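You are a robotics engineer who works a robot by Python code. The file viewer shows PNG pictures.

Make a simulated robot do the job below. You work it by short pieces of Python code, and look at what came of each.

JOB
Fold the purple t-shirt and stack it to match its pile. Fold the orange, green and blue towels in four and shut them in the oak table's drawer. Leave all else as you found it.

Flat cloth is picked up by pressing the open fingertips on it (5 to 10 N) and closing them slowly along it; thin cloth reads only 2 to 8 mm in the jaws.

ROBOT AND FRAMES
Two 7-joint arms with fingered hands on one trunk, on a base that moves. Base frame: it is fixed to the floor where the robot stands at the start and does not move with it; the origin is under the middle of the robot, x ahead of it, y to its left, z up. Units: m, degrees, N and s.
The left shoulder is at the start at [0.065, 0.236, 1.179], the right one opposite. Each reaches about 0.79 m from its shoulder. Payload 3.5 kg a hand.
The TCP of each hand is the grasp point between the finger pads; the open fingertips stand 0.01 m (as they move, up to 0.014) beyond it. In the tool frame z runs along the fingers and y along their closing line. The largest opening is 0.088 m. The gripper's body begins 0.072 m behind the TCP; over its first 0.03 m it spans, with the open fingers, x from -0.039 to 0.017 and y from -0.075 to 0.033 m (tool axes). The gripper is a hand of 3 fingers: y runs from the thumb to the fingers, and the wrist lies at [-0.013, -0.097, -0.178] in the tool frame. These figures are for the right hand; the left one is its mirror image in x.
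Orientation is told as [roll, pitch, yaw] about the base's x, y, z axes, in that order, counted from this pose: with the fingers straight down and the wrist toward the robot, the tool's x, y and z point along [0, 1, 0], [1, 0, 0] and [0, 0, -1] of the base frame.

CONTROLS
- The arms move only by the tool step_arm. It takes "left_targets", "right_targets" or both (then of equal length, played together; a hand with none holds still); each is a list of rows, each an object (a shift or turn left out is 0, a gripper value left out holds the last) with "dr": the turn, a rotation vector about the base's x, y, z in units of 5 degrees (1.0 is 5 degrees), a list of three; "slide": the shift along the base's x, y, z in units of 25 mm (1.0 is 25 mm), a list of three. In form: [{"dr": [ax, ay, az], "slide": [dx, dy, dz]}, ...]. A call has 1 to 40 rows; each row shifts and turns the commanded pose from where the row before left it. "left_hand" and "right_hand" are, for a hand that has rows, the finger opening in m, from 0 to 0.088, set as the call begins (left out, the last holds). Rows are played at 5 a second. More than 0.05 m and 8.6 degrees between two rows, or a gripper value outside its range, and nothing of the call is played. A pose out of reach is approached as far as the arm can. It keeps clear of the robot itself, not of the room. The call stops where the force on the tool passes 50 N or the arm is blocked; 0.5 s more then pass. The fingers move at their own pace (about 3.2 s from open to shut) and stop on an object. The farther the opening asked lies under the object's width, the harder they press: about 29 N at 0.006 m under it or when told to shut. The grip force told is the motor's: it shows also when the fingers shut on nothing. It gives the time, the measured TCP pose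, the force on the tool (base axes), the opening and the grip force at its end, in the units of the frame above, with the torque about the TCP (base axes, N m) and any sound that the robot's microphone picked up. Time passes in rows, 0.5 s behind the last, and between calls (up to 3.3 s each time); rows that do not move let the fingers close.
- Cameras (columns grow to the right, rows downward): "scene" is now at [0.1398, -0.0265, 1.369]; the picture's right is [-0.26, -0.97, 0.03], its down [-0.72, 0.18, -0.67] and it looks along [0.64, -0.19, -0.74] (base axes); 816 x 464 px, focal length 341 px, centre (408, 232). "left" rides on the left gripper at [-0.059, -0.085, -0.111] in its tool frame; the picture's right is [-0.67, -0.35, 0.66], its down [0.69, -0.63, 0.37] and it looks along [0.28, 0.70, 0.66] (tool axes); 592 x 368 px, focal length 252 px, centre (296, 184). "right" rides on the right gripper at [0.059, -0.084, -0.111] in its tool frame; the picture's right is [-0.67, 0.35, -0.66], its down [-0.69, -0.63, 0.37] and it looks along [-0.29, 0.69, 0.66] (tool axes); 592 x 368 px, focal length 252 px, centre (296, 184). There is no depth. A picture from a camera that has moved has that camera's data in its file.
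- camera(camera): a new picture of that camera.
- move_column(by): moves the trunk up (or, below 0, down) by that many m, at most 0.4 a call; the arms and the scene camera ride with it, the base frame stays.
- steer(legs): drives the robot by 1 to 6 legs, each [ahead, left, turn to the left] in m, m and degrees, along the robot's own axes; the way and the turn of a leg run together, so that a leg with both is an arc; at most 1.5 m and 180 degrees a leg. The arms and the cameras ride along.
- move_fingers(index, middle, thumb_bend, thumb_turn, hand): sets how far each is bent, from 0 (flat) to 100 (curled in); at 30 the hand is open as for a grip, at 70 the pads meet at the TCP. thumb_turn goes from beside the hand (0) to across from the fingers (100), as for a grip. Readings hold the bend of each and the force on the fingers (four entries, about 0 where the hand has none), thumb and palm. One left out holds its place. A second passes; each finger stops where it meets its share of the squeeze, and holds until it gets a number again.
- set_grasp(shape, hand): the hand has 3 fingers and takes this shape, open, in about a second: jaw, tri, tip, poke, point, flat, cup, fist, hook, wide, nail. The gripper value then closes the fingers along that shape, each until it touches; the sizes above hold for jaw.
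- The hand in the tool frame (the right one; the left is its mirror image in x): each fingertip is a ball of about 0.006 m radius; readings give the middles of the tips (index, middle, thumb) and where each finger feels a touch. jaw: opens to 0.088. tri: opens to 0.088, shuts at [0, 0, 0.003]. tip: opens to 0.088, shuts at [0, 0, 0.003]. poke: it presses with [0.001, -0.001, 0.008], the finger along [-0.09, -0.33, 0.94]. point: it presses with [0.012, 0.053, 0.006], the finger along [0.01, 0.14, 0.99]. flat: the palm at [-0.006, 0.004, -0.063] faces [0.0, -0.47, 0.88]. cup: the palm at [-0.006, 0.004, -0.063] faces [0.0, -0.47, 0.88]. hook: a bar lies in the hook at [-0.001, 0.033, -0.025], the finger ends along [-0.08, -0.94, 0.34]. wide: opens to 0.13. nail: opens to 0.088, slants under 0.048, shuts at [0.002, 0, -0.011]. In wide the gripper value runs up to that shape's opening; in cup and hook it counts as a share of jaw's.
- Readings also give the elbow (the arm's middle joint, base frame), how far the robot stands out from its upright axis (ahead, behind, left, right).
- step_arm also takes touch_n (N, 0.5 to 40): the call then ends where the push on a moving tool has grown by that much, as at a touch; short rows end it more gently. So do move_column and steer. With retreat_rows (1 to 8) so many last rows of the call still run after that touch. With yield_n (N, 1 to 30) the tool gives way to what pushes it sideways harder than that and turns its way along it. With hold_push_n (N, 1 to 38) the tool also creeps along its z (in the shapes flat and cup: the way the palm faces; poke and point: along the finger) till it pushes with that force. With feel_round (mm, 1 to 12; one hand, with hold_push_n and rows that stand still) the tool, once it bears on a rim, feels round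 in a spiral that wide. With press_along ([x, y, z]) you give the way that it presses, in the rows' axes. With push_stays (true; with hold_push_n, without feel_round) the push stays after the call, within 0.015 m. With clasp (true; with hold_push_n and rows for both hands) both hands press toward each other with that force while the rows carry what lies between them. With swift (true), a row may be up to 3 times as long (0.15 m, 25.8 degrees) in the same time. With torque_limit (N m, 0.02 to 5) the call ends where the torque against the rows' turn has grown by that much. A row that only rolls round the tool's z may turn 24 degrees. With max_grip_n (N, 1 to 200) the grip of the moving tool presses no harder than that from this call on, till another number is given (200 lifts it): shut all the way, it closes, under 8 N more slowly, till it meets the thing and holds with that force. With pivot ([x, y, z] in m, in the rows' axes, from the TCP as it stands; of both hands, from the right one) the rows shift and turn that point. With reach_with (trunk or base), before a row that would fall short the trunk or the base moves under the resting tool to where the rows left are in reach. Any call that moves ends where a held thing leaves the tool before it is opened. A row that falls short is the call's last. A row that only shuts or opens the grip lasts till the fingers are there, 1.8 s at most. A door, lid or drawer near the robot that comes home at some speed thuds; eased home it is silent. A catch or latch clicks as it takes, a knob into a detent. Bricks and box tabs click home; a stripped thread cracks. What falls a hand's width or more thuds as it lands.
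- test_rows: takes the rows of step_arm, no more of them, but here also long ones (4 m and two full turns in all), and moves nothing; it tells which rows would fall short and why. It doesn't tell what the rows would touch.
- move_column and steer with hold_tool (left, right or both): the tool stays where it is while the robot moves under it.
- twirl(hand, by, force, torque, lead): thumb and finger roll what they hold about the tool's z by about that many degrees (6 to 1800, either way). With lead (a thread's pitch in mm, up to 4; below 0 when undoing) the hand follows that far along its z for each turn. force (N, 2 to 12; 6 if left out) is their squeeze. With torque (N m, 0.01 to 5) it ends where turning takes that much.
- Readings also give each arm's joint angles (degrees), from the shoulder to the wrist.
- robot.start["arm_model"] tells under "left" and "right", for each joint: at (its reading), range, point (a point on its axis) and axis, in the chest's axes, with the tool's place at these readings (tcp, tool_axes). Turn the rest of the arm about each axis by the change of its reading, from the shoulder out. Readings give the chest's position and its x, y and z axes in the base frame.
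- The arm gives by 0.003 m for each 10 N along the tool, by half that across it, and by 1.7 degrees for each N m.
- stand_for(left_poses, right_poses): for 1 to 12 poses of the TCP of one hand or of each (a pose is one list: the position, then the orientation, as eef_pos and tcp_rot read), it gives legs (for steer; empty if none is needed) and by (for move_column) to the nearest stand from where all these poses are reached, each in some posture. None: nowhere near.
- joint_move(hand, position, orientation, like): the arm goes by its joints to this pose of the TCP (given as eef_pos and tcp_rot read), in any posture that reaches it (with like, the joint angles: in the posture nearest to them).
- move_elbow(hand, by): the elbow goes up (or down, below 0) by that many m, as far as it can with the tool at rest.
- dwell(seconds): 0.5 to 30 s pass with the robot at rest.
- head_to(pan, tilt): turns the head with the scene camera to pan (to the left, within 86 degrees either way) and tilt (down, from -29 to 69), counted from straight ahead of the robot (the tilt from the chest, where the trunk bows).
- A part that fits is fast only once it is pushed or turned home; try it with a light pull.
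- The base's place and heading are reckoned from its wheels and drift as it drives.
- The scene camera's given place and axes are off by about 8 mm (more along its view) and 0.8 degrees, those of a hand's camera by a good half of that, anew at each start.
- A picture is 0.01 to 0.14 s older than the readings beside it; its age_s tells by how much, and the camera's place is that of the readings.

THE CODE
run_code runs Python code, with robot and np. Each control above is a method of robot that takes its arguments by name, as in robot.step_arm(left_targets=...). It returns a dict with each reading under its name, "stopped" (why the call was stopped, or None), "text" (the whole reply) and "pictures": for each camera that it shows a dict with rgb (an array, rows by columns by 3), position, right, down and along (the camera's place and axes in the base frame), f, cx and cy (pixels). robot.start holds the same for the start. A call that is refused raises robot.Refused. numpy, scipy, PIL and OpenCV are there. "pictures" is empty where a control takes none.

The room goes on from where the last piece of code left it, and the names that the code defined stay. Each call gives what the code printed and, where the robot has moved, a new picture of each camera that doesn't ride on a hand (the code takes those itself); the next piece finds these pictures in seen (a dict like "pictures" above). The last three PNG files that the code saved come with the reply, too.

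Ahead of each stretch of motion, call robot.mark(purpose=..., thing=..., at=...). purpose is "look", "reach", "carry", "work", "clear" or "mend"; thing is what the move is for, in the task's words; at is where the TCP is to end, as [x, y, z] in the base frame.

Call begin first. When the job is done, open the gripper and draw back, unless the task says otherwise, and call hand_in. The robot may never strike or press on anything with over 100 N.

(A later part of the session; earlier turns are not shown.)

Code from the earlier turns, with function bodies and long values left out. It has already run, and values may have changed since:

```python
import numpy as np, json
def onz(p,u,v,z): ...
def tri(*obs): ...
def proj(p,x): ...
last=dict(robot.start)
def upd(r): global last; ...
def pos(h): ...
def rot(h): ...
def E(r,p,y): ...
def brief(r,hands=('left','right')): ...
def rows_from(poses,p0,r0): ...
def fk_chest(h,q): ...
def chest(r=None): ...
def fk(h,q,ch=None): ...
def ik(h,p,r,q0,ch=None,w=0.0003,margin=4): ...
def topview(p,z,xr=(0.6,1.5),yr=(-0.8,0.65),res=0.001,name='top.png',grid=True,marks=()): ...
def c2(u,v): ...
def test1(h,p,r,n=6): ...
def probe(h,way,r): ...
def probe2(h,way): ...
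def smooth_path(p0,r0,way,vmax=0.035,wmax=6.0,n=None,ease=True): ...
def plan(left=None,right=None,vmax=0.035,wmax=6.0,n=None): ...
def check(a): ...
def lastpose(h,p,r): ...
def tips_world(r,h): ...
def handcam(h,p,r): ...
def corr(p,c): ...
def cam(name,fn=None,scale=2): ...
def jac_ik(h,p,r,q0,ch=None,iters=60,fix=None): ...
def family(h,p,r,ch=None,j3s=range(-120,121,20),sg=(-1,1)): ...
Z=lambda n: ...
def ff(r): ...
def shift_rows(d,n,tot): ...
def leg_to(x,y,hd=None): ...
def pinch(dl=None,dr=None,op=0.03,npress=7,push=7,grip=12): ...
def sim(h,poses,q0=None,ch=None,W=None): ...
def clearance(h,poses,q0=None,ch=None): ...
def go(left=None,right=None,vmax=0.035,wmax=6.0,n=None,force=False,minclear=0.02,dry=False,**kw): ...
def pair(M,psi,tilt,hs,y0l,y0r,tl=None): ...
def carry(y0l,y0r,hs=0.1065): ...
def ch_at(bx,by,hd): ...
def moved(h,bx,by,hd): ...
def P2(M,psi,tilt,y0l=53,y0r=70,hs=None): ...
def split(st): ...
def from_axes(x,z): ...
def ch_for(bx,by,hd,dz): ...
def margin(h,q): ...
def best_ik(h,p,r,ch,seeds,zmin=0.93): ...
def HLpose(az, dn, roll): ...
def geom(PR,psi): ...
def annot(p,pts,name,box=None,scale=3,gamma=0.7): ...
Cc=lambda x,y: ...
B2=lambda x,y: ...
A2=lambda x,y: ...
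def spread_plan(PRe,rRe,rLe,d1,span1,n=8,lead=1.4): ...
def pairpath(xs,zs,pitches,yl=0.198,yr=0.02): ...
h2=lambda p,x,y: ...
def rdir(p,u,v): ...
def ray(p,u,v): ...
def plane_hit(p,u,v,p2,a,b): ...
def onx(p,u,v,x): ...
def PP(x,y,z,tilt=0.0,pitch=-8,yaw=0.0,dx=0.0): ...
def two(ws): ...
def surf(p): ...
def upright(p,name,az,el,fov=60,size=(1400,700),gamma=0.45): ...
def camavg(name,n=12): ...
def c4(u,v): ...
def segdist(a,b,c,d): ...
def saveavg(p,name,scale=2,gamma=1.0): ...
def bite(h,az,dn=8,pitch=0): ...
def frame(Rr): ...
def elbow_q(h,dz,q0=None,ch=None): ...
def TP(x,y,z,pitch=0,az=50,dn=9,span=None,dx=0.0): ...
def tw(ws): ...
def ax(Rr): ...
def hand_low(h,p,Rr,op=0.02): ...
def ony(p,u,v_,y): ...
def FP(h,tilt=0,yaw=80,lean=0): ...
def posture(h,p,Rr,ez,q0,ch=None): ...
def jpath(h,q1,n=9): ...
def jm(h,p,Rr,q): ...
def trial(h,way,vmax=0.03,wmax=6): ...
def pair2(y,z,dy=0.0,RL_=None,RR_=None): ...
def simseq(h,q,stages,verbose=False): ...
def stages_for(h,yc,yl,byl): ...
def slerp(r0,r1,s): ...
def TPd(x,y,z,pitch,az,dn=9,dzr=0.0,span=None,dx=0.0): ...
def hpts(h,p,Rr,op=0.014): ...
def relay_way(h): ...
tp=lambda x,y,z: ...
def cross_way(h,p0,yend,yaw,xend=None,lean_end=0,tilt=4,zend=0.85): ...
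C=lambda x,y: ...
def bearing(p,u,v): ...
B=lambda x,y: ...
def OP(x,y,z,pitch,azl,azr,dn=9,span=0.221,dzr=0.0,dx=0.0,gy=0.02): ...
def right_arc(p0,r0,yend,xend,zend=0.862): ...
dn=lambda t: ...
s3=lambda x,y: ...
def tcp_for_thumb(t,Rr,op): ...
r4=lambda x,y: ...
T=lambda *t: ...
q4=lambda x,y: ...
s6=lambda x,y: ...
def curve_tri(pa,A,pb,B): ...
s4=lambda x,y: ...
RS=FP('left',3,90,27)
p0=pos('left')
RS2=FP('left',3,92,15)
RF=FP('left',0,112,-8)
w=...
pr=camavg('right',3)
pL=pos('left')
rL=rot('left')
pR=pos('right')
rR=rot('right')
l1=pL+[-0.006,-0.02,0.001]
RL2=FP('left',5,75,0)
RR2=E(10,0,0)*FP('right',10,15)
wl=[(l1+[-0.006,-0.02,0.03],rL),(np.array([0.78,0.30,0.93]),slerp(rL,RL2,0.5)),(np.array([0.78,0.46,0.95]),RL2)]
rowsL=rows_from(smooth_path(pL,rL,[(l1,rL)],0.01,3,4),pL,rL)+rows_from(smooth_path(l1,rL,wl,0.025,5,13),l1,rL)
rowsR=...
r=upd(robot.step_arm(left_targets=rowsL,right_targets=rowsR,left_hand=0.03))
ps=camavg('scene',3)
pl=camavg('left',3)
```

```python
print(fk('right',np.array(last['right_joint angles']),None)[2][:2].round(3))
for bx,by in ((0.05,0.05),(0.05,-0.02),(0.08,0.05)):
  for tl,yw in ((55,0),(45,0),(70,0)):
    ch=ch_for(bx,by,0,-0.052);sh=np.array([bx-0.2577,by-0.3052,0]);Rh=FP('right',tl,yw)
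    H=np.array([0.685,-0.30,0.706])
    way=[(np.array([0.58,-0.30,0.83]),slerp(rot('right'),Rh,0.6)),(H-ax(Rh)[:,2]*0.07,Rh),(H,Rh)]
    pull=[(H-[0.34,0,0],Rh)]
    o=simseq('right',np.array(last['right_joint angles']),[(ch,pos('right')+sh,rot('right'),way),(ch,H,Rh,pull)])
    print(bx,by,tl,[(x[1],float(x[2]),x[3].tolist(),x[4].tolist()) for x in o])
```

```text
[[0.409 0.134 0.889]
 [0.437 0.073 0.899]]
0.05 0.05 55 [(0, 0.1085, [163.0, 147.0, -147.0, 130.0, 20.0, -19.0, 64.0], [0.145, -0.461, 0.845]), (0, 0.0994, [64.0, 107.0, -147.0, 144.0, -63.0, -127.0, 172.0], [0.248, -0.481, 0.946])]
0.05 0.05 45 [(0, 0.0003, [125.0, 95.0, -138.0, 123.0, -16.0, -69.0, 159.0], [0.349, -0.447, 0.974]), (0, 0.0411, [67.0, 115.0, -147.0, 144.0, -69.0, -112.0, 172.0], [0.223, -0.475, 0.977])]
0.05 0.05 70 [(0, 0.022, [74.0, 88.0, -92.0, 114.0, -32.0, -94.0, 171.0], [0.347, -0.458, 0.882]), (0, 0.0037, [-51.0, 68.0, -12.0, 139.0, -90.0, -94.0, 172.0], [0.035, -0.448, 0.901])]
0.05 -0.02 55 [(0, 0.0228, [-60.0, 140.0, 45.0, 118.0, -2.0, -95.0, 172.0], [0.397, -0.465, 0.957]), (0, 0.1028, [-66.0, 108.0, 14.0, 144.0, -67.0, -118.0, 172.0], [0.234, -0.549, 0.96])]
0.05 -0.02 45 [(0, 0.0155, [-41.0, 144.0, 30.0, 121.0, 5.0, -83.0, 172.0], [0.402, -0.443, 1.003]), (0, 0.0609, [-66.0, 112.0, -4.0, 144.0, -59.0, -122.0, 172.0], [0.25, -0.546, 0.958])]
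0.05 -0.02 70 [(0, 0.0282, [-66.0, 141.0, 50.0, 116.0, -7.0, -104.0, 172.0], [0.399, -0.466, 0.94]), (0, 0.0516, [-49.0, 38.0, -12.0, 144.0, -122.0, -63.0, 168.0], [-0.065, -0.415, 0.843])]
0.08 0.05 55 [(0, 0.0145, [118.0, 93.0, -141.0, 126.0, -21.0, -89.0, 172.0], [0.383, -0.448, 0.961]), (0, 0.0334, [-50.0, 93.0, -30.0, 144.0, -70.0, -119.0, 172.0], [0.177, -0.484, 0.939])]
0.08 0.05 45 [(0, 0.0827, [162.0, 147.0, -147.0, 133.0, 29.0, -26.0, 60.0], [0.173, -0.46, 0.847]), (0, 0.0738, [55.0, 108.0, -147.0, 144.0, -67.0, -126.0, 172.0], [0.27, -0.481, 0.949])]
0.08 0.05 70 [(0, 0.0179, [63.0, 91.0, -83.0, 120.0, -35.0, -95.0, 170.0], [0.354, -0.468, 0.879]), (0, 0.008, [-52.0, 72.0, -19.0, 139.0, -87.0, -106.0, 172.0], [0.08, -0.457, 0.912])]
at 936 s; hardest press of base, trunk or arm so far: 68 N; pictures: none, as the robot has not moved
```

```python
H=np.array([0.685,-0.30,0.706])
res=[]
for bx in (-0.08,-0.14,-0.2):
 for by in (0.05,-0.08,-0.2):
  for tl,yw in ((50,0),(50,25),(70,0),(70,25)):
    ch=ch_for(bx,by,0,-0.052);sh=np.array([bx-0.2577,by-0.3052,0]);Rh=E(0,0,yw)*FP('right',tl,0)
    way=[(H-ax(Rh)[:,2]*0.07+[-0.03,0,0.05],slerp(rot('right'),Rh,0.8)),(H-ax(Rh)[:,2]*0.05,Rh),(H,Rh)]
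    pull=[(H-[0.33,0,0],Rh)]
    o=simseq('right',np.array(last['right_joint angles']),[(ch,pos('right')+sh,rot('right'),way),(ch,H,Rh,pull)])
    if max(x[2] for x in o)<0.003: print(bx,by,tl,yw,[(x[1],x[3].tolist(),x[4].tolist()) for x in o])
```

```text
-0.08 0.05 70 0 [(0, [84.0, 74.0, -92.0, 86.0, -35.0, -75.0, 172.0], [0.283, -0.413, 0.855]), (0, [-1.0, 96.0, -42.0, 138.0, -49.0, -111.0, 172.0], [0.09, -0.49, 0.892])]
-0.08 -0.08 70 0 [(4, [72.0, 58.0, -66.0, 91.0, -35.0, -72.0, 143.0], [0.295, -0.503, 0.778]), (0, [-3.0, 49.0, -31.0, 144.0, -76.0, -65.0, 121.0], [-0.022, -0.537, 0.7])]
-0.08 -0.08 70 25 [(0, [60.0, 58.0, -45.0, 83.0, -90.0, -35.0, 172.0], [0.26, -0.52, 0.753]), (0, [1.0, 81.0, -33.0, 140.0, -81.0, -68.0, 156.0], [0.06, -0.613, 0.822])]
-0.08 -0.2 70 0 [(2, [81.0, 43.0, -73.0, 87.0, -25.0, -84.0, 138.0], [0.34, -0.545, 0.765]), (4, [50.0, 44.0, -86.0, 140.0, -41.0, -126.0, 123.0], [0.212, -0.594, 0.666])]
-0.08 -0.2 70 25 [(7, [64.0, 44.0, -45.0, 84.0, -77.0, -33.0, 146.0], [0.288, -0.576, 0.715]), (1, [20.0, 56.0, -52.0, 143.0, -72.0, -58.0, 117.0], [0.086, -0.668, 0.692])]
-0.14 0.05 50 0 [(22, [67.0, 63.0, -42.0, 76.0, -20.0, -27.0, 107.0], [0.216, -0.398, 0.79]), (3, [-29.0, 99.0, 7.0, 141.0, -30.0, -76.0, 152.0], [0.025, -0.487, 0.932])]
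-0.14 0.05 50 25 [(18, [65.0, 54.0, -19.0, 55.0, 145.0, -29.0, -76.0], [0.224, -0.374, 0.762]), (16, [-15.0, 56.0, 25.0, 128.0, 145.0, -12.0, -79.0], [-0.102, -0.444, 0.768])]
-0.14 0.05 70 0 [(3, [78.0, 63.0, -74.0, 67.0, -50.0, -58.0, 169.0], [0.241, -0.384, 0.811]), (0, [31.0, 97.0, -64.0, 134.0, -41.0, -108.0, 172.0], [0.074, -0.484, 0.892])]
-0.14 0.05 70 25 [(21, [93.0, 59.0, -112.0, 43.0, 73.0, 73.0, 7.0], [0.276, -0.352, 0.838]), (23, [77.0, 104.0, -116.0, 121.0, 52.0, 100.0, -44.0], [0.094, -0.476, 0.938])]
-0.14 -0.08 50 25 [(22, [71.0, 54.0, -40.0, 72.0, 14.0, -0.0, 52.0], [0.241, -0.493, 0.772]), (1, [-1.0, 53.0, 2.0, 143.0, 2.0, -22.0, 56.0], [-0.053, -0.561, 0.72])]
-0.14 -0.08 70 0 [(12, [73.0, 49.0, -57.0, 74.0, -47.0, -57.0, 142.0], [0.253, -0.463, 0.755]), (4, [29.0, 68.0, -54.0, 140.0, -47.0, -95.0, 132.0], [0.071, -0.579, 0.746])]
-0.14 -0.08 70 25 [(19, [61.0, 22.0, 11.0, 61.0, -62.0, 33.0, 64.0], [0.222, -0.379, 0.67]), (11, [-1.0, 19.0, 8.0, 133.0, -64.0, 19.0, 81.0], [-0.103, -0.423, 0.628])]
-0.14 -0.2 50 0 [(16, [88.0, 41.0, -66.0, 78.0, -3.0, -64.0, 114.0], [0.3, -0.526, 0.792]), (0, [40.0, 36.0, -54.0, 144.0, -20.0, -104.0, 95.0], [0.114, -0.573, 0.635])]
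-0.14 -0.2 70 0 [(10, [84.0, 36.0, -69.0, 68.0, -34.0, -70.0, 139.0], [0.292, -0.508, 0.761]), (9, [50.0, 45.0, -73.0, 135.0, -39.0, -112.0, 120.0], [0.157, -0.6, 0.673])]
-0.14 -0.2 70 25 [(14, [64.0, 7.0, 11.0, 64.0, -70.0, 24.0, 63.0], [0.223, -0.422, 0.661]), (8, [10.0, 30.0, -24.0, 136.0, -73.0, -18.0, 95.0], [-0.04, -0.575, 0.623])]
-0.2 0.05 50 0 [(23, [74.0, 47.0, -27.0, 52.0, -15.0, -10.0, 76.0], [0.2, -0.331, 0.765]), (10, [0.0, 61.0, 7.0, 134.0, -15.0, -40.0, 92.0], [-0.094, -0.453, 0.75])]
-0.2 -0.08 50 0 [(22, [81.0, 42.0, -46.0, 60.0, -18.0, -33.0, 99.0], [0.224, -0.426, 0.774]), (2, [31.0, 65.0, -33.0, 142.0, -10.0, -81.0, 106.0], [0.028, -0.57, 0.737])]
-0.2 -0.08 50 25 [(22, [91.0, 49.0, -71.0, 45.0, 44.0, 19.0, 32.0], [0.237, -0.439, 0.825]), (10, [13.0, 44.0, 3.0, 134.0, 34.0, -28.0, 25.0], [-0.064, -0.526, 0.669])]
-0.2 -0.08 70 0 [(19, [79.0, 37.0, -49.0, 49.0, -68.0, -44.0, 151.0], [0.222, -0.401, 0.751]), (12, [26.0, 58.0, -37.0, 132.0, -50.0, -74.0, 121.0], [0.0, -0.553, 0.704])]
-0.2 -0.08 70 25 [(21, [81.0, 29.0, -15.0, 23.0, -19.0, 46.0, 31.0], [0.235, -0.373, 0.761]), (19, [10.0, 34.0, 1.0, 125.0, -11.0, 7.0, 41.0], [-0.092, -0.483, 0.638])]
-0.2 -0.2 50 0 [(21, [92.0, 32.0, -62.0, 54.0, -12.0, -47.0, 111.0], [0.254, -0.474, 0.795]), (7, [54.0, 44.0, -56.0, 137.0, -5.0, -107.0, 108.0], [0.123, -0.591, 0.684])]
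-0.2 -0.2 50 25 [(22, [85.0, 33.0, -43.0, 48.0, 10.0, -0.0, 48.0], [0.242, -0.494, 0.776]), (7, [30.0, 40.0, -23.0, 137.0, 1.0, -48.0, 57.0], [0.014, -0.606, 0.643])]
-0.2 -0.2 70 0 [(16, [89.0, 25.0, -66.0, 40.0, -48.0, -56.0, 148.0], [0.246, -0.443, 0.769]), (17, [50.0, 44.0, -62.0, 127.0, -39.0, -98.0, 117.0], [0.1, -0.595, 0.671])]
-0.2 -0.2 70 25 [(20, [82.0, 13.0, 10.0, 30.0, -43.0, 36.0, 32.0], [0.229, -0.42, 0.738]), (17, [18.0, 21.0, -16.0, 127.0, -42.0, -8.0, 61.0], [-0.062, -0.534, 0.601])]
at 936 s; hardest press of base, trunk or arm so far: 68 N; pictures: none, as the robot has not moved
```

```python
pl=camavg('left',3);pr=camavg('right',3)
box=[[x,y,0] for x in (-0.45,-0.2,0.05) for y in (-0.3,0.0,0.35)]
for nm,pp in (('l',pl),('r',pr)):
    print(nm,pp['position'].round(2),pp['along'].round(2),[np.round(proj(pp,np.array(b))[:2]).tolist() if (np.array(b)-pp['position'])@pp['along']>0 else None for b in box])
for k,v in robot.start['pictures'].items():
    print(k,np.round(v['position'],2),np.round(v['along'],2))
annot(pl,[b for b in box if (np.array(b)-pl['position'])@pl['along']>0],'l.png',scale=2,gamma=0.9)
print(robot.start['text'][:1500])
```

```text
l [0.69 0.52 1.05] [ 0.51 -0.59 -0.62] [[925.0, -218.0], [1247.0, -249.0], [2443.0, -364.0], [746.0, -96.0], [926.0, -77.0], [1402.0, -27.0], [623.0, -13.0], [733.0, 26.0], [976.0, 111.0]]
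r [0.67 0.   1.03] [ 0.84 -0.   -0.54] [None, None, None, None, None, None, [-4752.0, 8001.0], [-6459.0, 6509.0], [-8563.0, 4669.0]]
scene [ 0.14 -0.03  1.37] [ 0.64 -0.19 -0.74]
right [ 0.24 -0.31  0.94] [ 0.69 -0.28 -0.66]
left [ 0.47 -0.    1.24] [ 0.69  0.29 -0.66]
time_s: 0.0
left_eef_pos: [0.5578, 0.0559, 1.1322]
left_tcp_rot: [0.1, 0.1, 0.0]
left_ft_force: [0.0, 0.0, 0.0]
left_wrist_torque: [0.0, 0.0, 0.0]
left_grip_width: 0.0877
left_finger_force: 0.1
left_shape: jaw
left_bend: [30.0, 30.0, 30.0, 97.0]
left_finger forces: [0.0, 0.0, 0.2, 0.1, 0.0, 0.1]
left_fingertips: [[-0.0058, 0.0485, 0.0014], [0.0092, 0.0493, 0.0031], [0.0, -0.0496, 0.0004]]
left_joint angles: [75.0, -14.5, 12.9, 92.8, 47.2, -160.9, 75.6]
left_elbow: [0.312, 0.102, 1.067]
right_eef_pos: [0.3279, -0.3736, 0.8312]
right_tcp_rot: [0.0, 0.1, 0.1]
right_ft_force: [0.0, 0.0, 0.0]
right_wrist_torque: [0.0, 0.0, 0.0]
right_grip_width: 0.0877
right_finger_force: 0.0
right_shape: jaw
right_bend: [30.0, 30.0, 30.0, 97.0]
right_finger forces: [0.0, 0.1, 0.0, 0.1, 0.0, 0.1]
right_fingertips: [[0.0051, 0.0497, 0.0016], [-0.0089, 0.0501, 0.003], [0.0001, -0.0494, 0.001]]
right_joint angles: [-15.9, 89.8, -16.8, 133.3, 34.9, -48.8, 83.6]
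right_elbow: [0.037, -0.542, 1.156]
trunk travel left (down, up): [-0.247, 0.207]
robot x, y, heading: [-0.0024, -0.0022, 0.1]
stands out: [0.62, 0.23, 0.32, 0.61]
chest position: [0.0073, -0.0021, 1.1711]
chest axes: [[0.9932, 0.0002, -0.1168], [0.0, 1.0, 0.0018], [0.1168, -0.0018, 0.9932]]
head pan, tilt: [-15.2, 41.7]
at 936 s; hardest press of base, trunk or arm so far: 68 N; pictures: l.png
```

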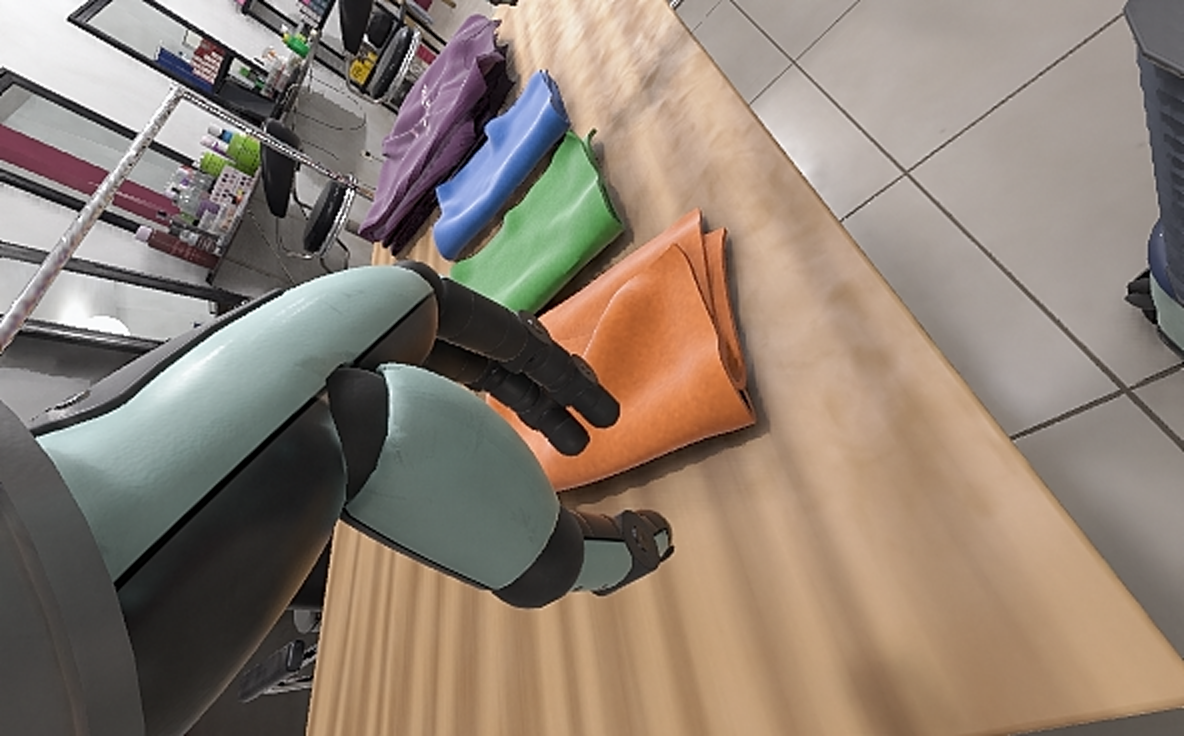

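```python
robot.mark(purpose='reach',thing="oak table's drawer",at=[0.685,-0.30,0.706])
r=upd(robot.steer(legs=[leg_to(-0.15,0.04,0)]));brief(r)
r=upd(robot.head_to(pan=-24,tilt=8))
ps=camavg('scene',6);saveavg(ps,'s.png');pr=camavg('right',6);saveavg(pr,'r.png')
print(ps['position'],pr['position'])
```

```text
t=943.2 stopped=stopped in leg 1: the robot was blocked (the scanner: something stands in the base's way); the commanded pose is now the measured one base=[-0.1139, 0.0643, -0.6] chest=[0.004, 0.063, 0.906]
  left p=[0.4113, 0.2116, 0.95] r=[4.4, -1.1, -75.8] F=[-1.7, -0.2, -1.5] w=0.0307 gf=0.2 q=[127.0, 85.9, -59.5, 109.7, 149.8, -88.3, 10.1] elb=[0.233, 0.524, 1.009]
  right p=[0.4036, -0.2679, 0.9304] r=[7.7, -12.1, 12.2] F=[0.6, 0.5, 0.9] w=0.0289 gf=0.1 q=[98.4, 128.3, -47.2, 123.8, 130.9, -58.4, 36.5] elb=[0.021, -0.444, 1.022]
[0.22461705 0.02421627 1.09061384] [ 0.28871052 -0.24403527  1.03115874]
at 945 s; hardest press of base, trunk or arm so far: 68 N; pictures: scene, s.png, r.png
```

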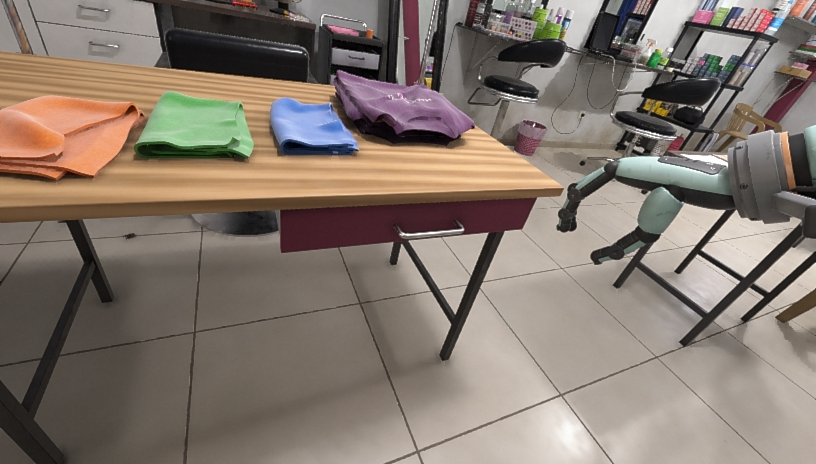

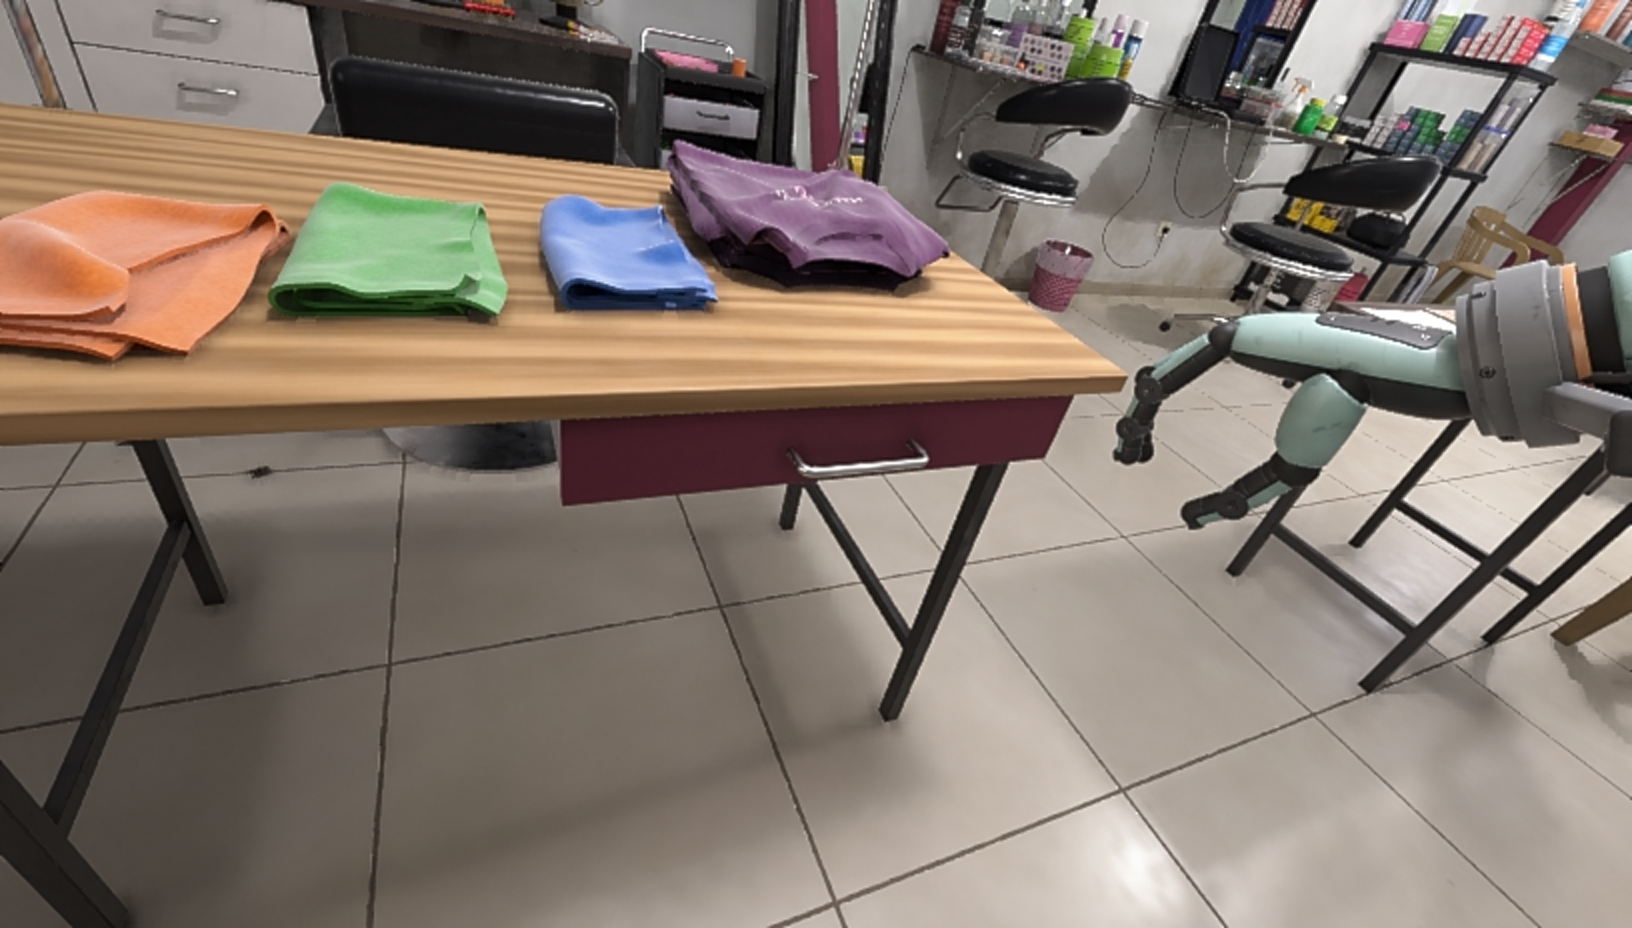

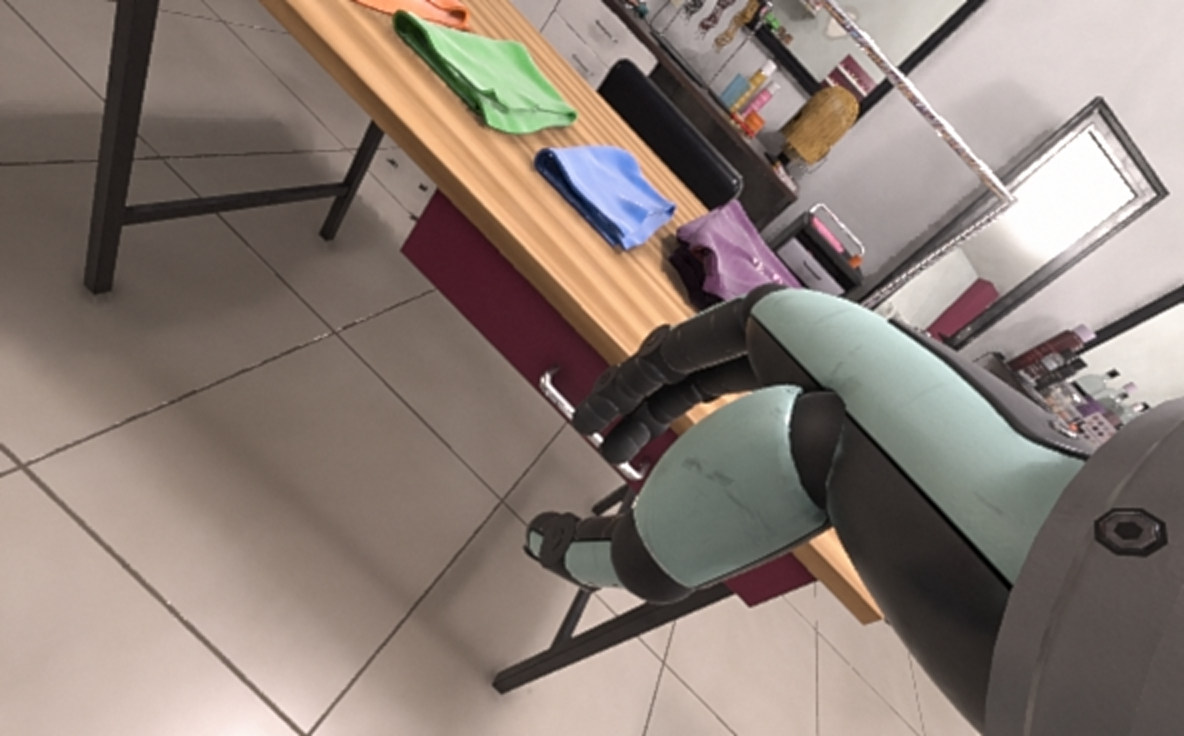

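```python
print('L',tri(h2(ps,804,470),h2(pr,545,386)),'R',tri(h2(ps,925,461),h2(pr,637,476)))
print('face BL',tri(h2(ps,562,505),h2(pr,402,248)),'BR',tri(h2(ps,1045,458),h2(pr,750,606)),'table corner',tri(h2(ps,1123,390),h2(pr,866,624)))
print('foot L',tri(h2(ps,792,453),h2(pr,557,371)))
print(r['text'][-600:])
H=np.array([0.685,-0.30,0.706])
for hy in (-0.30,-0.33):
 for tl,yw in ((50,0),(50,12),(45,20),(55,25),(60,10),(40,10)):
    H[1]=hy;Rh=E(0,0,yw)*FP('right',tl,0)
    way=[(H-ax(Rh)[:,2]*0.07+[-0.03,0,0.03],slerp(rot('right'),Rh,0.9)),(H-ax(Rh)[:,2]*0.05,Rh),(H,Rh)]
    o=simseq('right',np.array(last['right_joint angles']),[(None,pos('right'),rot('right'),way),(None,H,Rh,[(H-[0.27,0,0],Rh)]),(None,H-[0.27,0,0],Rh,[(H-[0.34,0,0],Rh)])])
    print(hy,tl,yw,[(x[1],float(x[2]),x[3].tolist()) for x in o])
```

```text
L (array([ 0.7076, -0.2331,  0.7101]), [0.0017, 0.0017]) R (array([ 0.7003, -0.3651,  0.7191]), [0.0003, 0.0003])
face BL (array([ 0.7303, -0.0121,  0.6764]), [0.002, 0.002]) BR (array([ 0.7388, -0.5744,  0.6797]), [0.0005, 0.0005]) table corner (array([ 0.7251, -0.6306,  0.7827]), [0.0013, 0.0013])
foot L (array([ 0.7353, -0.2298,  0.713 ]), [0.0002, 0.0002])
inger forces: [0.0, 0.0, 0.0, 0.0, 0.0, 0.1]
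right_fingertips: [[0.0048, 0.02, 0.0025], [-0.0091, 0.0198, 0.0026], [-0.0003, -0.0209, 0.002]]
right_joint angles: [98.4, 128.3, -47.2, 123.8, 130.9, -58.4, 36.5]
right_elbow: [0.021, -0.444, 1.022]
trunk travel left (down, up): [-0.018, 0.437]
robot x, y, heading: [-0.1139, 0.0643, -0.6]
stands out: [0.57, 0.25, 0.53, 0.58]
chest position: [0.004, 0.0629, 0.906]
chest axes: [[0.8763, -0.0093, -0.4817], [0.0108, 0.9999, 0.0004], [0.4817, -0.0056, 0.8763]]
head pan, tilt: [-23.9, 7.9]
hardest press of base, trunk or arm so far: 68 N
stops so far: 2
-0.3 50 0 [(17, 0.0001, [82.0, 76.0, -72.0, 85.0, -25.0, -39.0, 138.0]), (5, 0.0002, [54.0, 111.0, -76.0, 139.0, -29.0, -80.0, 162.0]), (0, 0.0111, [2.0, 114.0, -38.0, 144.0, -30.0, -99.0, 172.0])]
-0.3 50 12 [(0, 0.0001, [88.0, 78.0, -83.0, 78.0, -60.0, -29.0, 172.0]), (0, 0.0002, [73.0, 115.0, -97.0, 133.0, -52.0, -66.0, 172.0]), (0, 0.0002, [104.0, 126.0, -138.0, 140.0, -68.0, -64.0, 172.0])]
-0.3 45 20 [(19, 0.0001, [88.0, 78.0, -81.0, 72.0, 69.0, 20.0, 16.0]), (14, 0.0001, [60.0, 118.0, -81.0, 130.0, 86.0, 54.0, -28.0]), (6, 0.0, [55.0, 125.0, -89.0, 138.0, 74.0, 67.0, -32.0])]
-0.3 55 25 [(0, 0.1358, [114.0, 67.0, -139.0, 63.0, 83.0, 65.0, 7.0]), (0, 0.0, [122.0, 114.0, -147.0, 121.0, 65.0, 64.0, -23.0]), (0, 0.0, [116.0, 127.0, -147.0, 129.0, 53.0, 64.0, -22.0])]
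-0.3 60 10 [(0, 0.0002, [74.0, 73.0, -65.0, 76.0, -66.0, -37.0, 172.0]), (0, 0.0002, [-7.0, 102.0, -15.0, 128.0, -52.0, -75.0, 172.0]), (0, 0.0001, [-42.0, 94.0, 12.0, 134.0, -62.0, -77.0, 172.0])]
-0.3 40 10 [(20, 0.0001, [72.0, 74.0, -51.0, 79.0, 9.0, -12.0, 81.0]), (11, 0.0002, [-19.0, 79.0, 23.0, 133.0, -14.0, -26.0, 103.0]), (2, 0.0, [-34.0, 66.0, 32.0, 142.0, -21.0, -20.0, 98.0])]
-0.33 50 0 [(18, 0.0002, [86.0, 79.0, -81.0, 81.0, -32.0, -37.0, 150.0]), (4, 0.0002, [64.0, 114.0, -88.0, 136.0, -35.0, -76.0, 168.0]), (0, 0.0001, [82.0, 122.0, -120.0, 143.0, -47.0, -82.0, 172.0])]
-0.33 50 12 [(0, 0.0008, [64.0, 72.0, -42.0, 73.0, -89.0, -10.0, 172.0]), (0, 0.0002, [-35.0, 92.0, 23.0, 124.0, -63.0, -44.0, 166.0]), (3, 0.0, [-49.0, 80.0, 30.0, 132.0, -77.0, -43.0, 169.0])]
-0.33 45 20 [(0, 0.0013, [63.0, 68.0, -31.0, 66.0, 154.0, -17.0, -75.0]), (9, 0.0001, [-15.0, 67.0, 26.0, 122.0, 153.0, -5.0, -83.0]), (11, 0.0, [-28.0, 56.0, 35.0, 130.0, 153.0, -12.0, -83.0])]
-0.33 55 25 [(0, 0.0298, [59.0, 56.0, -13.0, 57.0, 160.0, -34.0, -87.0]), (0, 0.0, [-7.0, 55.0, 25.0, 115.0, 164.0, -23.0, -93.0]), (0, 0.0002, [-19.0, 46.0, 33.0, 123.0, 164.0, -30.0, -91.0])]
-0.33 60 10 [(0, 0.002, [58.0, 66.0, -36.0, 73.0, -90.0, -21.0, 172.0]), (0, 0.0008, [-20.0, 85.0, 7.0, 123.0, -70.0, -52.0, 168.0]), (0, 0.0001, [-37.0, 74.0, 18.0, 130.0, -84.0, -50.0, 172.0])]
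-0.33 40 10 [(19, 0.0001, [71.0, 75.0, -50.0, 75.0, 16.0, -6.0, 72.0]), (15, 0.0002, [-19.0, 72.0, 27.0, 129.0, -1.0, -17.0, 82.0]), (7, 0.0, [-33.0, 61.0, 35.0, 137.0, -5.0, -10.0, 78.0])]
at 945 s; hardest press of base, trunk or arm so far: 68 N; pictures: none, as the robot has not moved
```

```python
Hb=np.array([0.703,-0.299,0.713])
for tl,yw in ((45,20),(50,20),(52,22),(50,26)):
    Rh=E(0,0,yw)*FP('right',tl,0);H=Hb+ax(Rh)[:,2]*0.008;pre=H-ax(Rh)[:,2]*0.07
    o=sim('right',[(pre,Rh)]*12,[88,78,-81,72,69,25,16]);q=o[-1][0]
    oo=simseq('right',q,[(None,pre,Rh,[(H,Rh)]),(None,H,Rh,[(H-[0.27,0,0],Rh)]),(None,H-[0.27,0,0],Rh,[(H-[0.36,0,0],Rh)])])
    print(tl,yw,q.round(0),o[-1][1].round(2),[(x[1],float(x[2]),x[3].tolist()) for x in oo])
    print('    ',[a.round(2).tolist() for a,b,c in jpath('right',q,6)])
```

```text
45 20 [ 92.  87. -81.  81.  70.  17.  19.] [ 0.22 -0.43  0.91] [(60, 0.0001, [93.0, 73.0, -87.0, 64.0, 63.0, 22.0, 24.0]), (17, 0.0001, [62.0, 115.0, -79.0, 127.0, 90.0, 50.0, -28.0]), (6, 0.0, [55.0, 125.0, -89.0, 138.0, 75.0, 66.0, -32.0])]
     [[0.4, -0.27, 0.93], [0.48, -0.29, 0.93], [0.54, -0.31, 0.9], [0.6, -0.32, 0.86], [0.64, -0.32, 0.81], [0.66, -0.31, 0.76]]
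50 20 [ 86.  86. -77.  81.  74.  24.  10.] [ 0.21 -0.43  0.9 ] [(61, 0.0, [89.0, 72.0, -82.0, 63.0, 65.0, 28.0, 17.0]), (18, 0.0001, [58.0, 113.0, -78.0, 126.0, 85.0, 58.0, -30.0]), (8, 0.0, [51.0, 122.0, -88.0, 136.0, 71.0, 75.0, -36.0])]
     [[0.4, -0.27, 0.93], [0.48, -0.28, 0.93], [0.55, -0.3, 0.9], [0.6, -0.32, 0.86], [0.64, -0.32, 0.81], [0.66, -0.32, 0.75]]
52 22 [ 87.  86. -80.  79.  67.  29.  14.] [ 0.21 -0.43  0.9 ] [(58, 0.0, [89.0, 71.0, -84.0, 60.0, 60.0, 33.0, 20.0]), (20, 0.0, [58.0, 112.0, -79.0, 124.0, 80.0, 60.0, -27.0]), (10, 0.0, [51.0, 121.0, -88.0, 134.0, 66.0, 78.0, -35.0])]
     [[0.4, -0.27, 0.93], [0.48, -0.29, 0.93], [0.55, -0.31, 0.9], [0.61, -0.32, 0.86], [0.64, -0.33, 0.81], [0.66, -0.32, 0.75]]
50 26 [ 93.  85. -88.  74.  53.  33.  29.] [ 0.22 -0.42  0.91] [(54, 0.0, [93.0, 70.0, -90.0, 56.0, 50.0, 37.0, 31.0]), (22, 0.0, [64.0, 113.0, -83.0, 122.0, 74.0, 56.0, -19.0]), (11, 0.0, [57.0, 122.0, -92.0, 133.0, 63.0, 72.0, -27.0])]
     [[0.4, -0.27, 0.93], [0.49, -0.3, 0.93], [0.56, -0.33, 0.91], [0.62, -0.34, 0.87], [0.65, -0.34, 0.81], [0.66, -0.32, 0.75]]
at 945 s; hardest press of base, trunk or arm so far: 68 N; pictures: none, as the robot has not moved
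```

```python
RD=E(0,0,22)*FP('right',52,0);pre=Hb-ax(RD)[:,2]*0.075
q=sim('right',[(pre,RD)]*12,[87,86,-80,79,67,29,14])[-1][0]
robot.mark(purpose='reach',thing="oak table's drawer",at=[float(v) for v in Hb])
pr0=pr
r=jm('right',pre,RD,q)
ps=camavg('scene',4);pr=camavg('right',6);annot(pr,[Hb,[0.7076,-0.2331,0.7101],[0.7003,-0.3651,0.7191]],'r.png',scale=2,gamma=0.9)
annot(ps,[],'s.png',box=(330,150,600,300),scale=5,gamma=0.9)
```

```text
t=946.5 stopped=None base=[-0.1139, 0.0643, -0.6] chest=[0.0041, 0.0629, 0.9064]
  right p=[0.6482, -0.321, 0.7597] r=[0.3, -52.2, 22.0] F=[1.1, 1.5, 0.2] w=0.0285 gf=0.1 q=[84.0, 88.6, -75.3, 82.4, 67.0, 27.6, 14.4] elb=[0.199, -0.44, 0.903]
at 947 s; hardest press of base, trunk or arm so far: 68 N; pictures: scene, r.png, s.png
```

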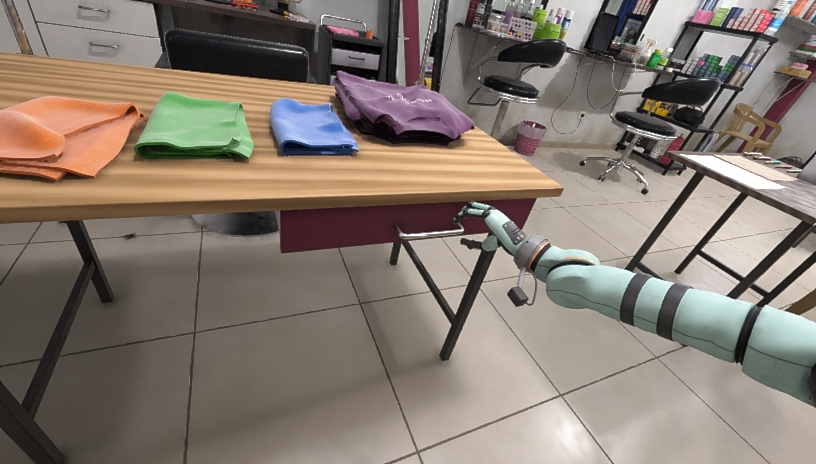

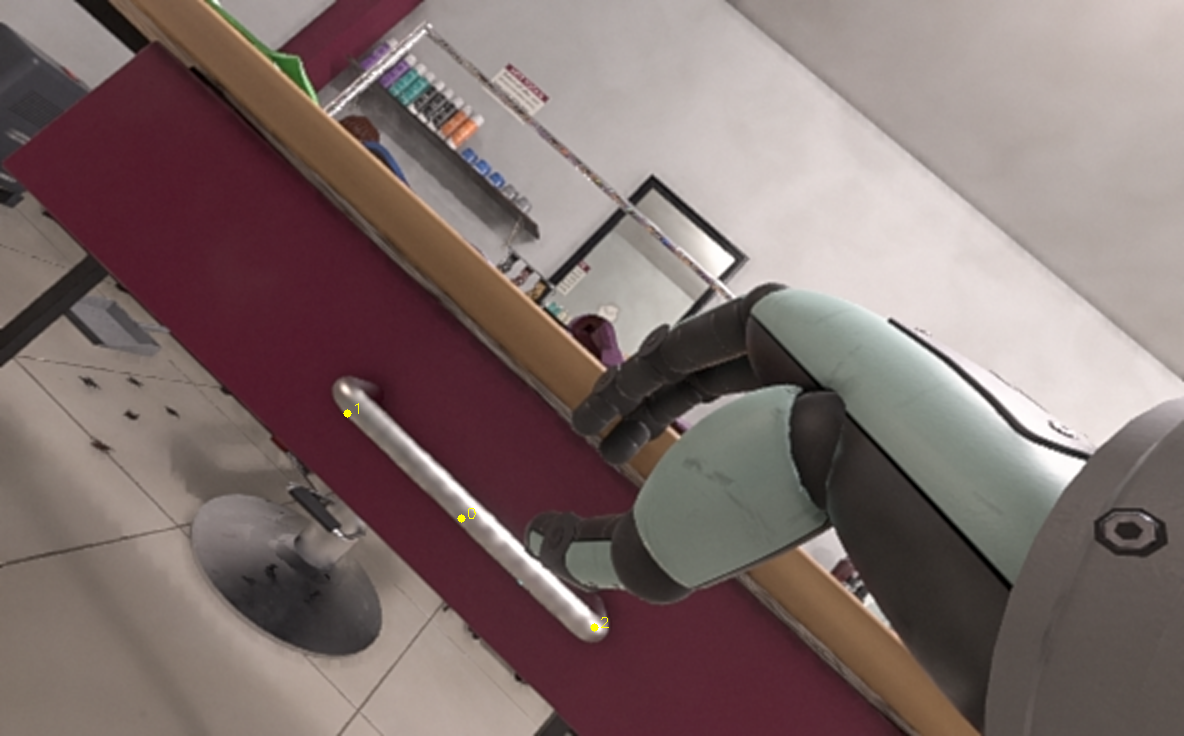

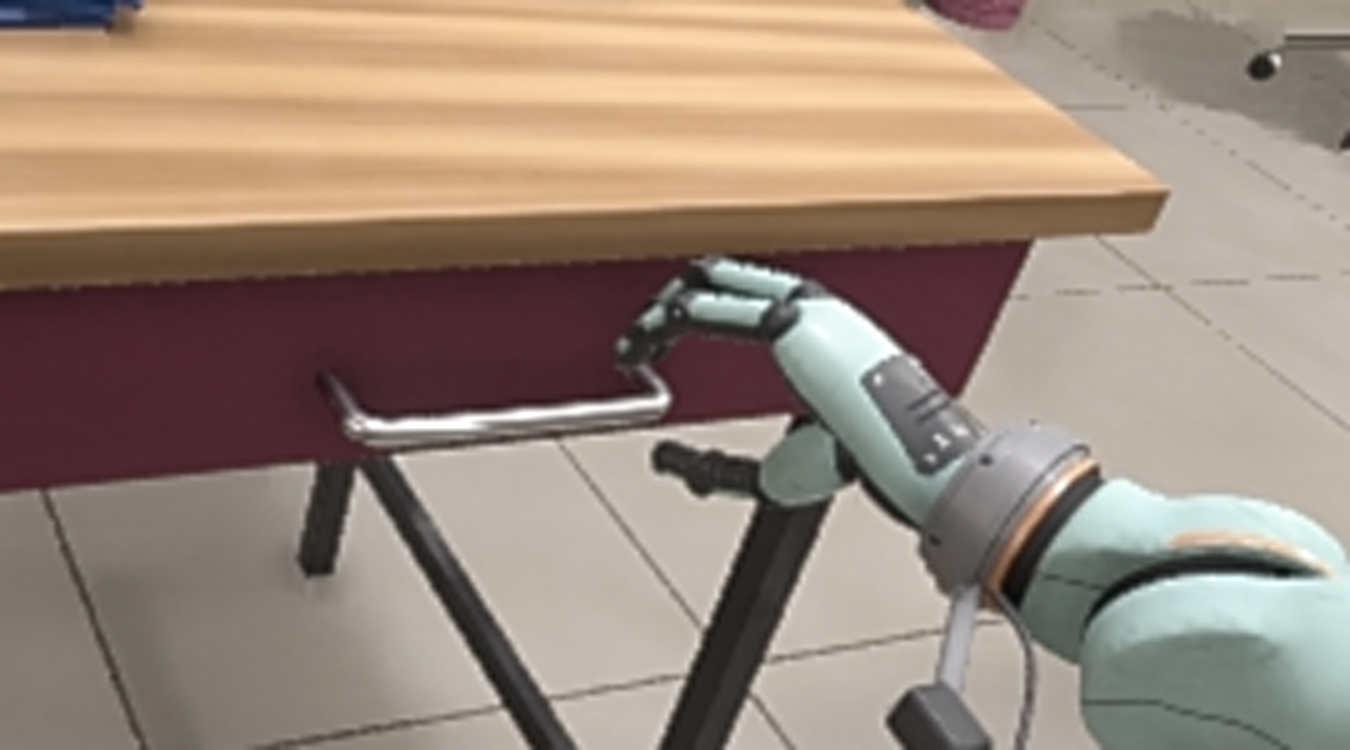

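```python
s5=lambda x,y:(ps,330+x/5,150+y/5)
BL=tri(h2(pr,349,392),s5(360,429),h2(pr0,545,386));BR=tri(h2(pr,594,627),s5(660,405),h2(pr0,637,476));print(BL,BR)
print('foot',tri(h2(pr,368,390),s5(323,378)),tri(h2(pr,597,604),s5(634,368)))
print('face corner',tri(h2(pr,4,163),(ps,281,252.5),h2(pr0,402,248)),'top',onx(pr,157/2,41/2,0.732))
print('table edge',[onz(ps,u,v,0.802).round(3) for u,v in ((0,207),(330,196.3),(563,188))])
print(tips_world(r,'right').round(3))
```

```text
(array([ 0.6993, -0.2309,  0.717 ]), [0.0016, 0.0021, 0.0031]) (array([ 0.7011, -0.3651,  0.7186]), [0.0003, 0.0006, 0.0004])
foot (array([ 0.7309, -0.2238,  0.719 ]), [0.0009, 0.0009]) (array([ 0.7247, -0.3649,  0.7209]), [0.0008, 0.0008])
face corner (array([ 0.7295, -0.0121,  0.6769]), [0.0011, 0.0011, 0.0022]) top [ 0.732      -0.0077529   0.77101051]
table edge [array([0.7  , 0.296, 0.802]), array([ 0.71 , -0.088,  0.802]), array([ 0.728, -0.627,  0.802])]
[[ 0.66  -0.311  0.774]
 [ 0.665 -0.324  0.774]
 [ 0.638 -0.325  0.742]]
at 947 s; hardest press of base, trunk or arm so far: 68 N; pictures: none, as the robot has not moved
```

```python
Hb=np.array([0.700,-0.298,0.7178]);H=Hb+ax(RD)[:,2]*0.004
robot.mark(purpose='reach',thing="oak table's drawer",at=[float(v) for v in H])
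r=go(right=[(H-ax(RD)[:,2]*0.03,RD),(H,RD)],vmax=0.012,force=True)
r=upd(robot.step_arm(right_targets=Z(5),right_hand=0,max_grip_n=25));brief(r,['right'])
print(r['right_fingertips'])
robot.mark(purpose='work',thing="oak table's drawer",at=[float(v) for v in H+[-0.3,-0.005,0]])
r=upd(robot.step_arm(right_targets=shift_rows([-0.10,-0.0017,0],8,8),yield_n=8));brief(r,['right'])
print(r['right_fingertips'])
pr=camavg('right',3);saveavg(pr,'r.png')
```

```text
t=948.9 stopped=None base=[-0.1139, 0.0643, -0.6] chest=[0.0048, 0.0629, 0.9062]
  right p=[0.7031, -0.2969, 0.7152] r=[-0.2, -51.8, 21.9] F=[-0.3, 1.1, 0.5] w=0.0285 gf=0.1 q=[86.6, 74.0, -77.6, 65.6, 60.7, 28.4, 18.4] elb=[0.252, -0.402, 0.863]
t=951.2 stopped=None base=[-0.1139, 0.0643, -0.6] chest=[0.0066, 0.0623, 0.9058]
  right p=[0.7048, -0.2973, 0.7116] r=[-0.1, -51.8, 21.7] F=[1.0, 2.0, -2.8] w=0.0007 gf=25.6 q=[86.4, 73.7, -77.4, 65.4, 60.9, 28.6, 17.9] elb=[0.253, -0.401, 0.861]
[[0.0048, 0.0029, 0.0022], [-0.0089, -0.0018, 0.0003], [0.0008, -0.0036, 0.0009]]
t=953.3 stopped=None base=[-0.1139, 0.0643, -0.6] chest=[0.0061, 0.0618, 0.906]
  right p=[0.6043, -0.2996, 0.7114] r=[-0.1, -51.9, 21.6] F=[4.0, -0.8, -4.5] w=0.0007 gf=24.8 q=[67.9, 90.1, -64.6, 94.1, 82.9, 31.3, -9.6] elb=[0.173, -0.452, 0.885]
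[[0.0048, 0.0029, 0.0022], [-0.0089, -0.0018, 0.0003], [0.0008, -0.0036, 0.0009]]
at 953 s; hardest press of base, trunk or arm so far: 68 N; pictures: scene, r.png
```

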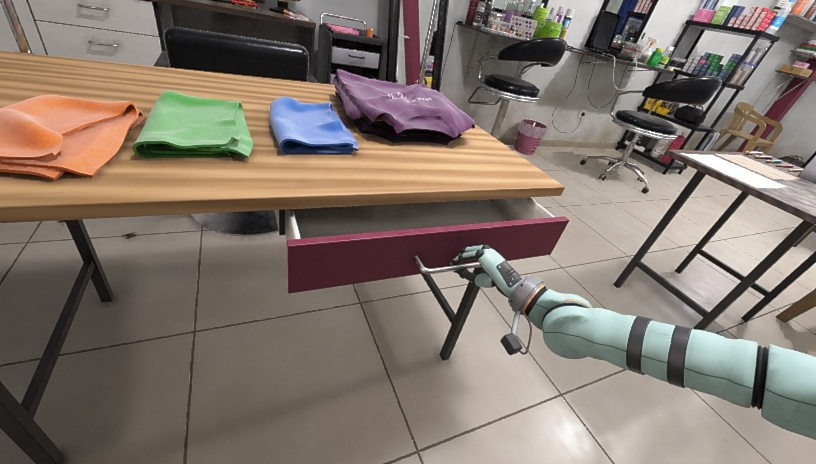

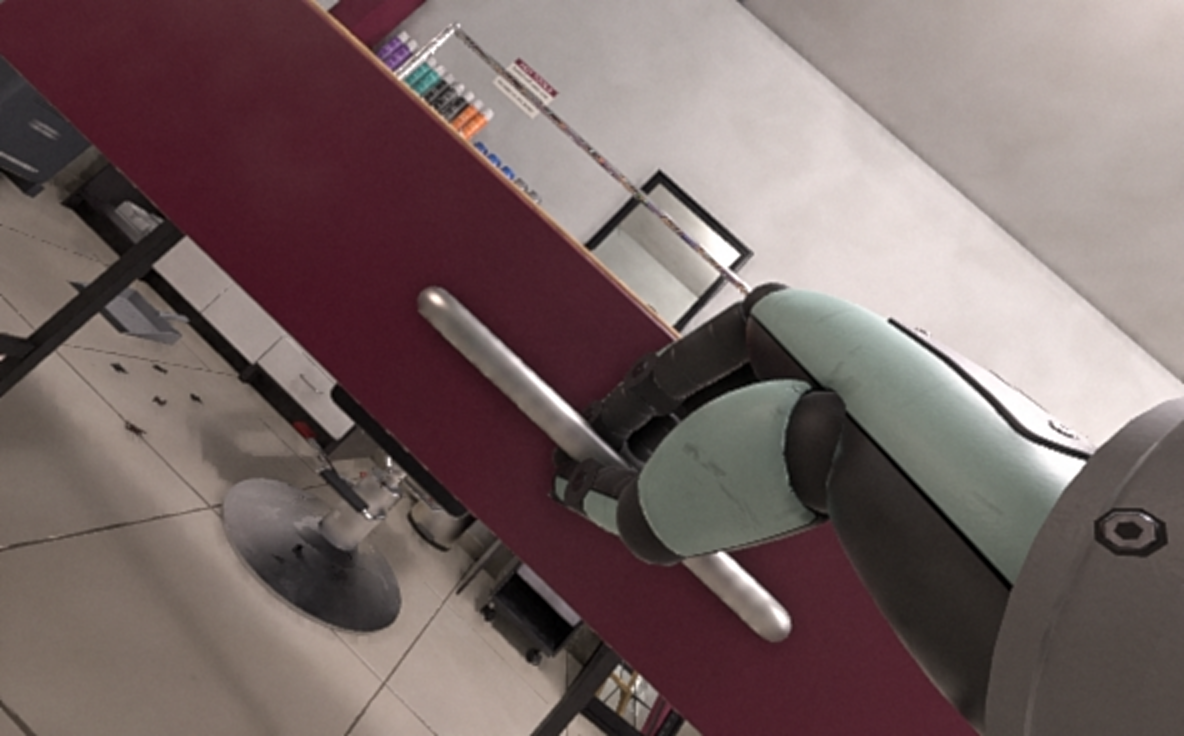

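```python
r=upd(robot.step_arm(right_targets=shift_rows([-0.10,-0.002,0],7,7),yield_n=8));brief(r,['right'])
r=upd(robot.step_arm(right_targets=shift_rows([-0.15,-0.003,0],20,20),yield_n=8,touch_n=10));brief(r,['right'])
ps=camavg('scene',4);saveavg(ps,'s.png')
```

```text
t=955.1 stopped=None base=[-0.1139, 0.0643, -0.6] chest=[0.0057, 0.0614, 0.906]
  right p=[0.5043, -0.3016, 0.7117] r=[0.2, -52.0, 21.2] F=[4.9, -3.0, -4.0] w=0.0007 gf=25.2 q=[55.6, 105.2, -65.2, 114.4, 86.6, 47.8, -22.1] elb=[0.117, -0.466, 0.94]
t=961.6 stopped=None base=[-0.1139, 0.0643, -0.6] chest=[0.0053, 0.0614, 0.9061]
  right p=[0.3553, -0.3048, 0.7117] r=[0.2, -52.4, 21.5] F=[8.4, -4.3, -2.6] w=0.0007 gf=25.1 q=[41.6, 122.2, -78.4, 134.0, 67.2, 80.2, -34.1] elb=[0.078, -0.449, 1.013]
at 962 s; hardest press of base, trunk or arm so far: 68 N; pictures: scene, s.png
```

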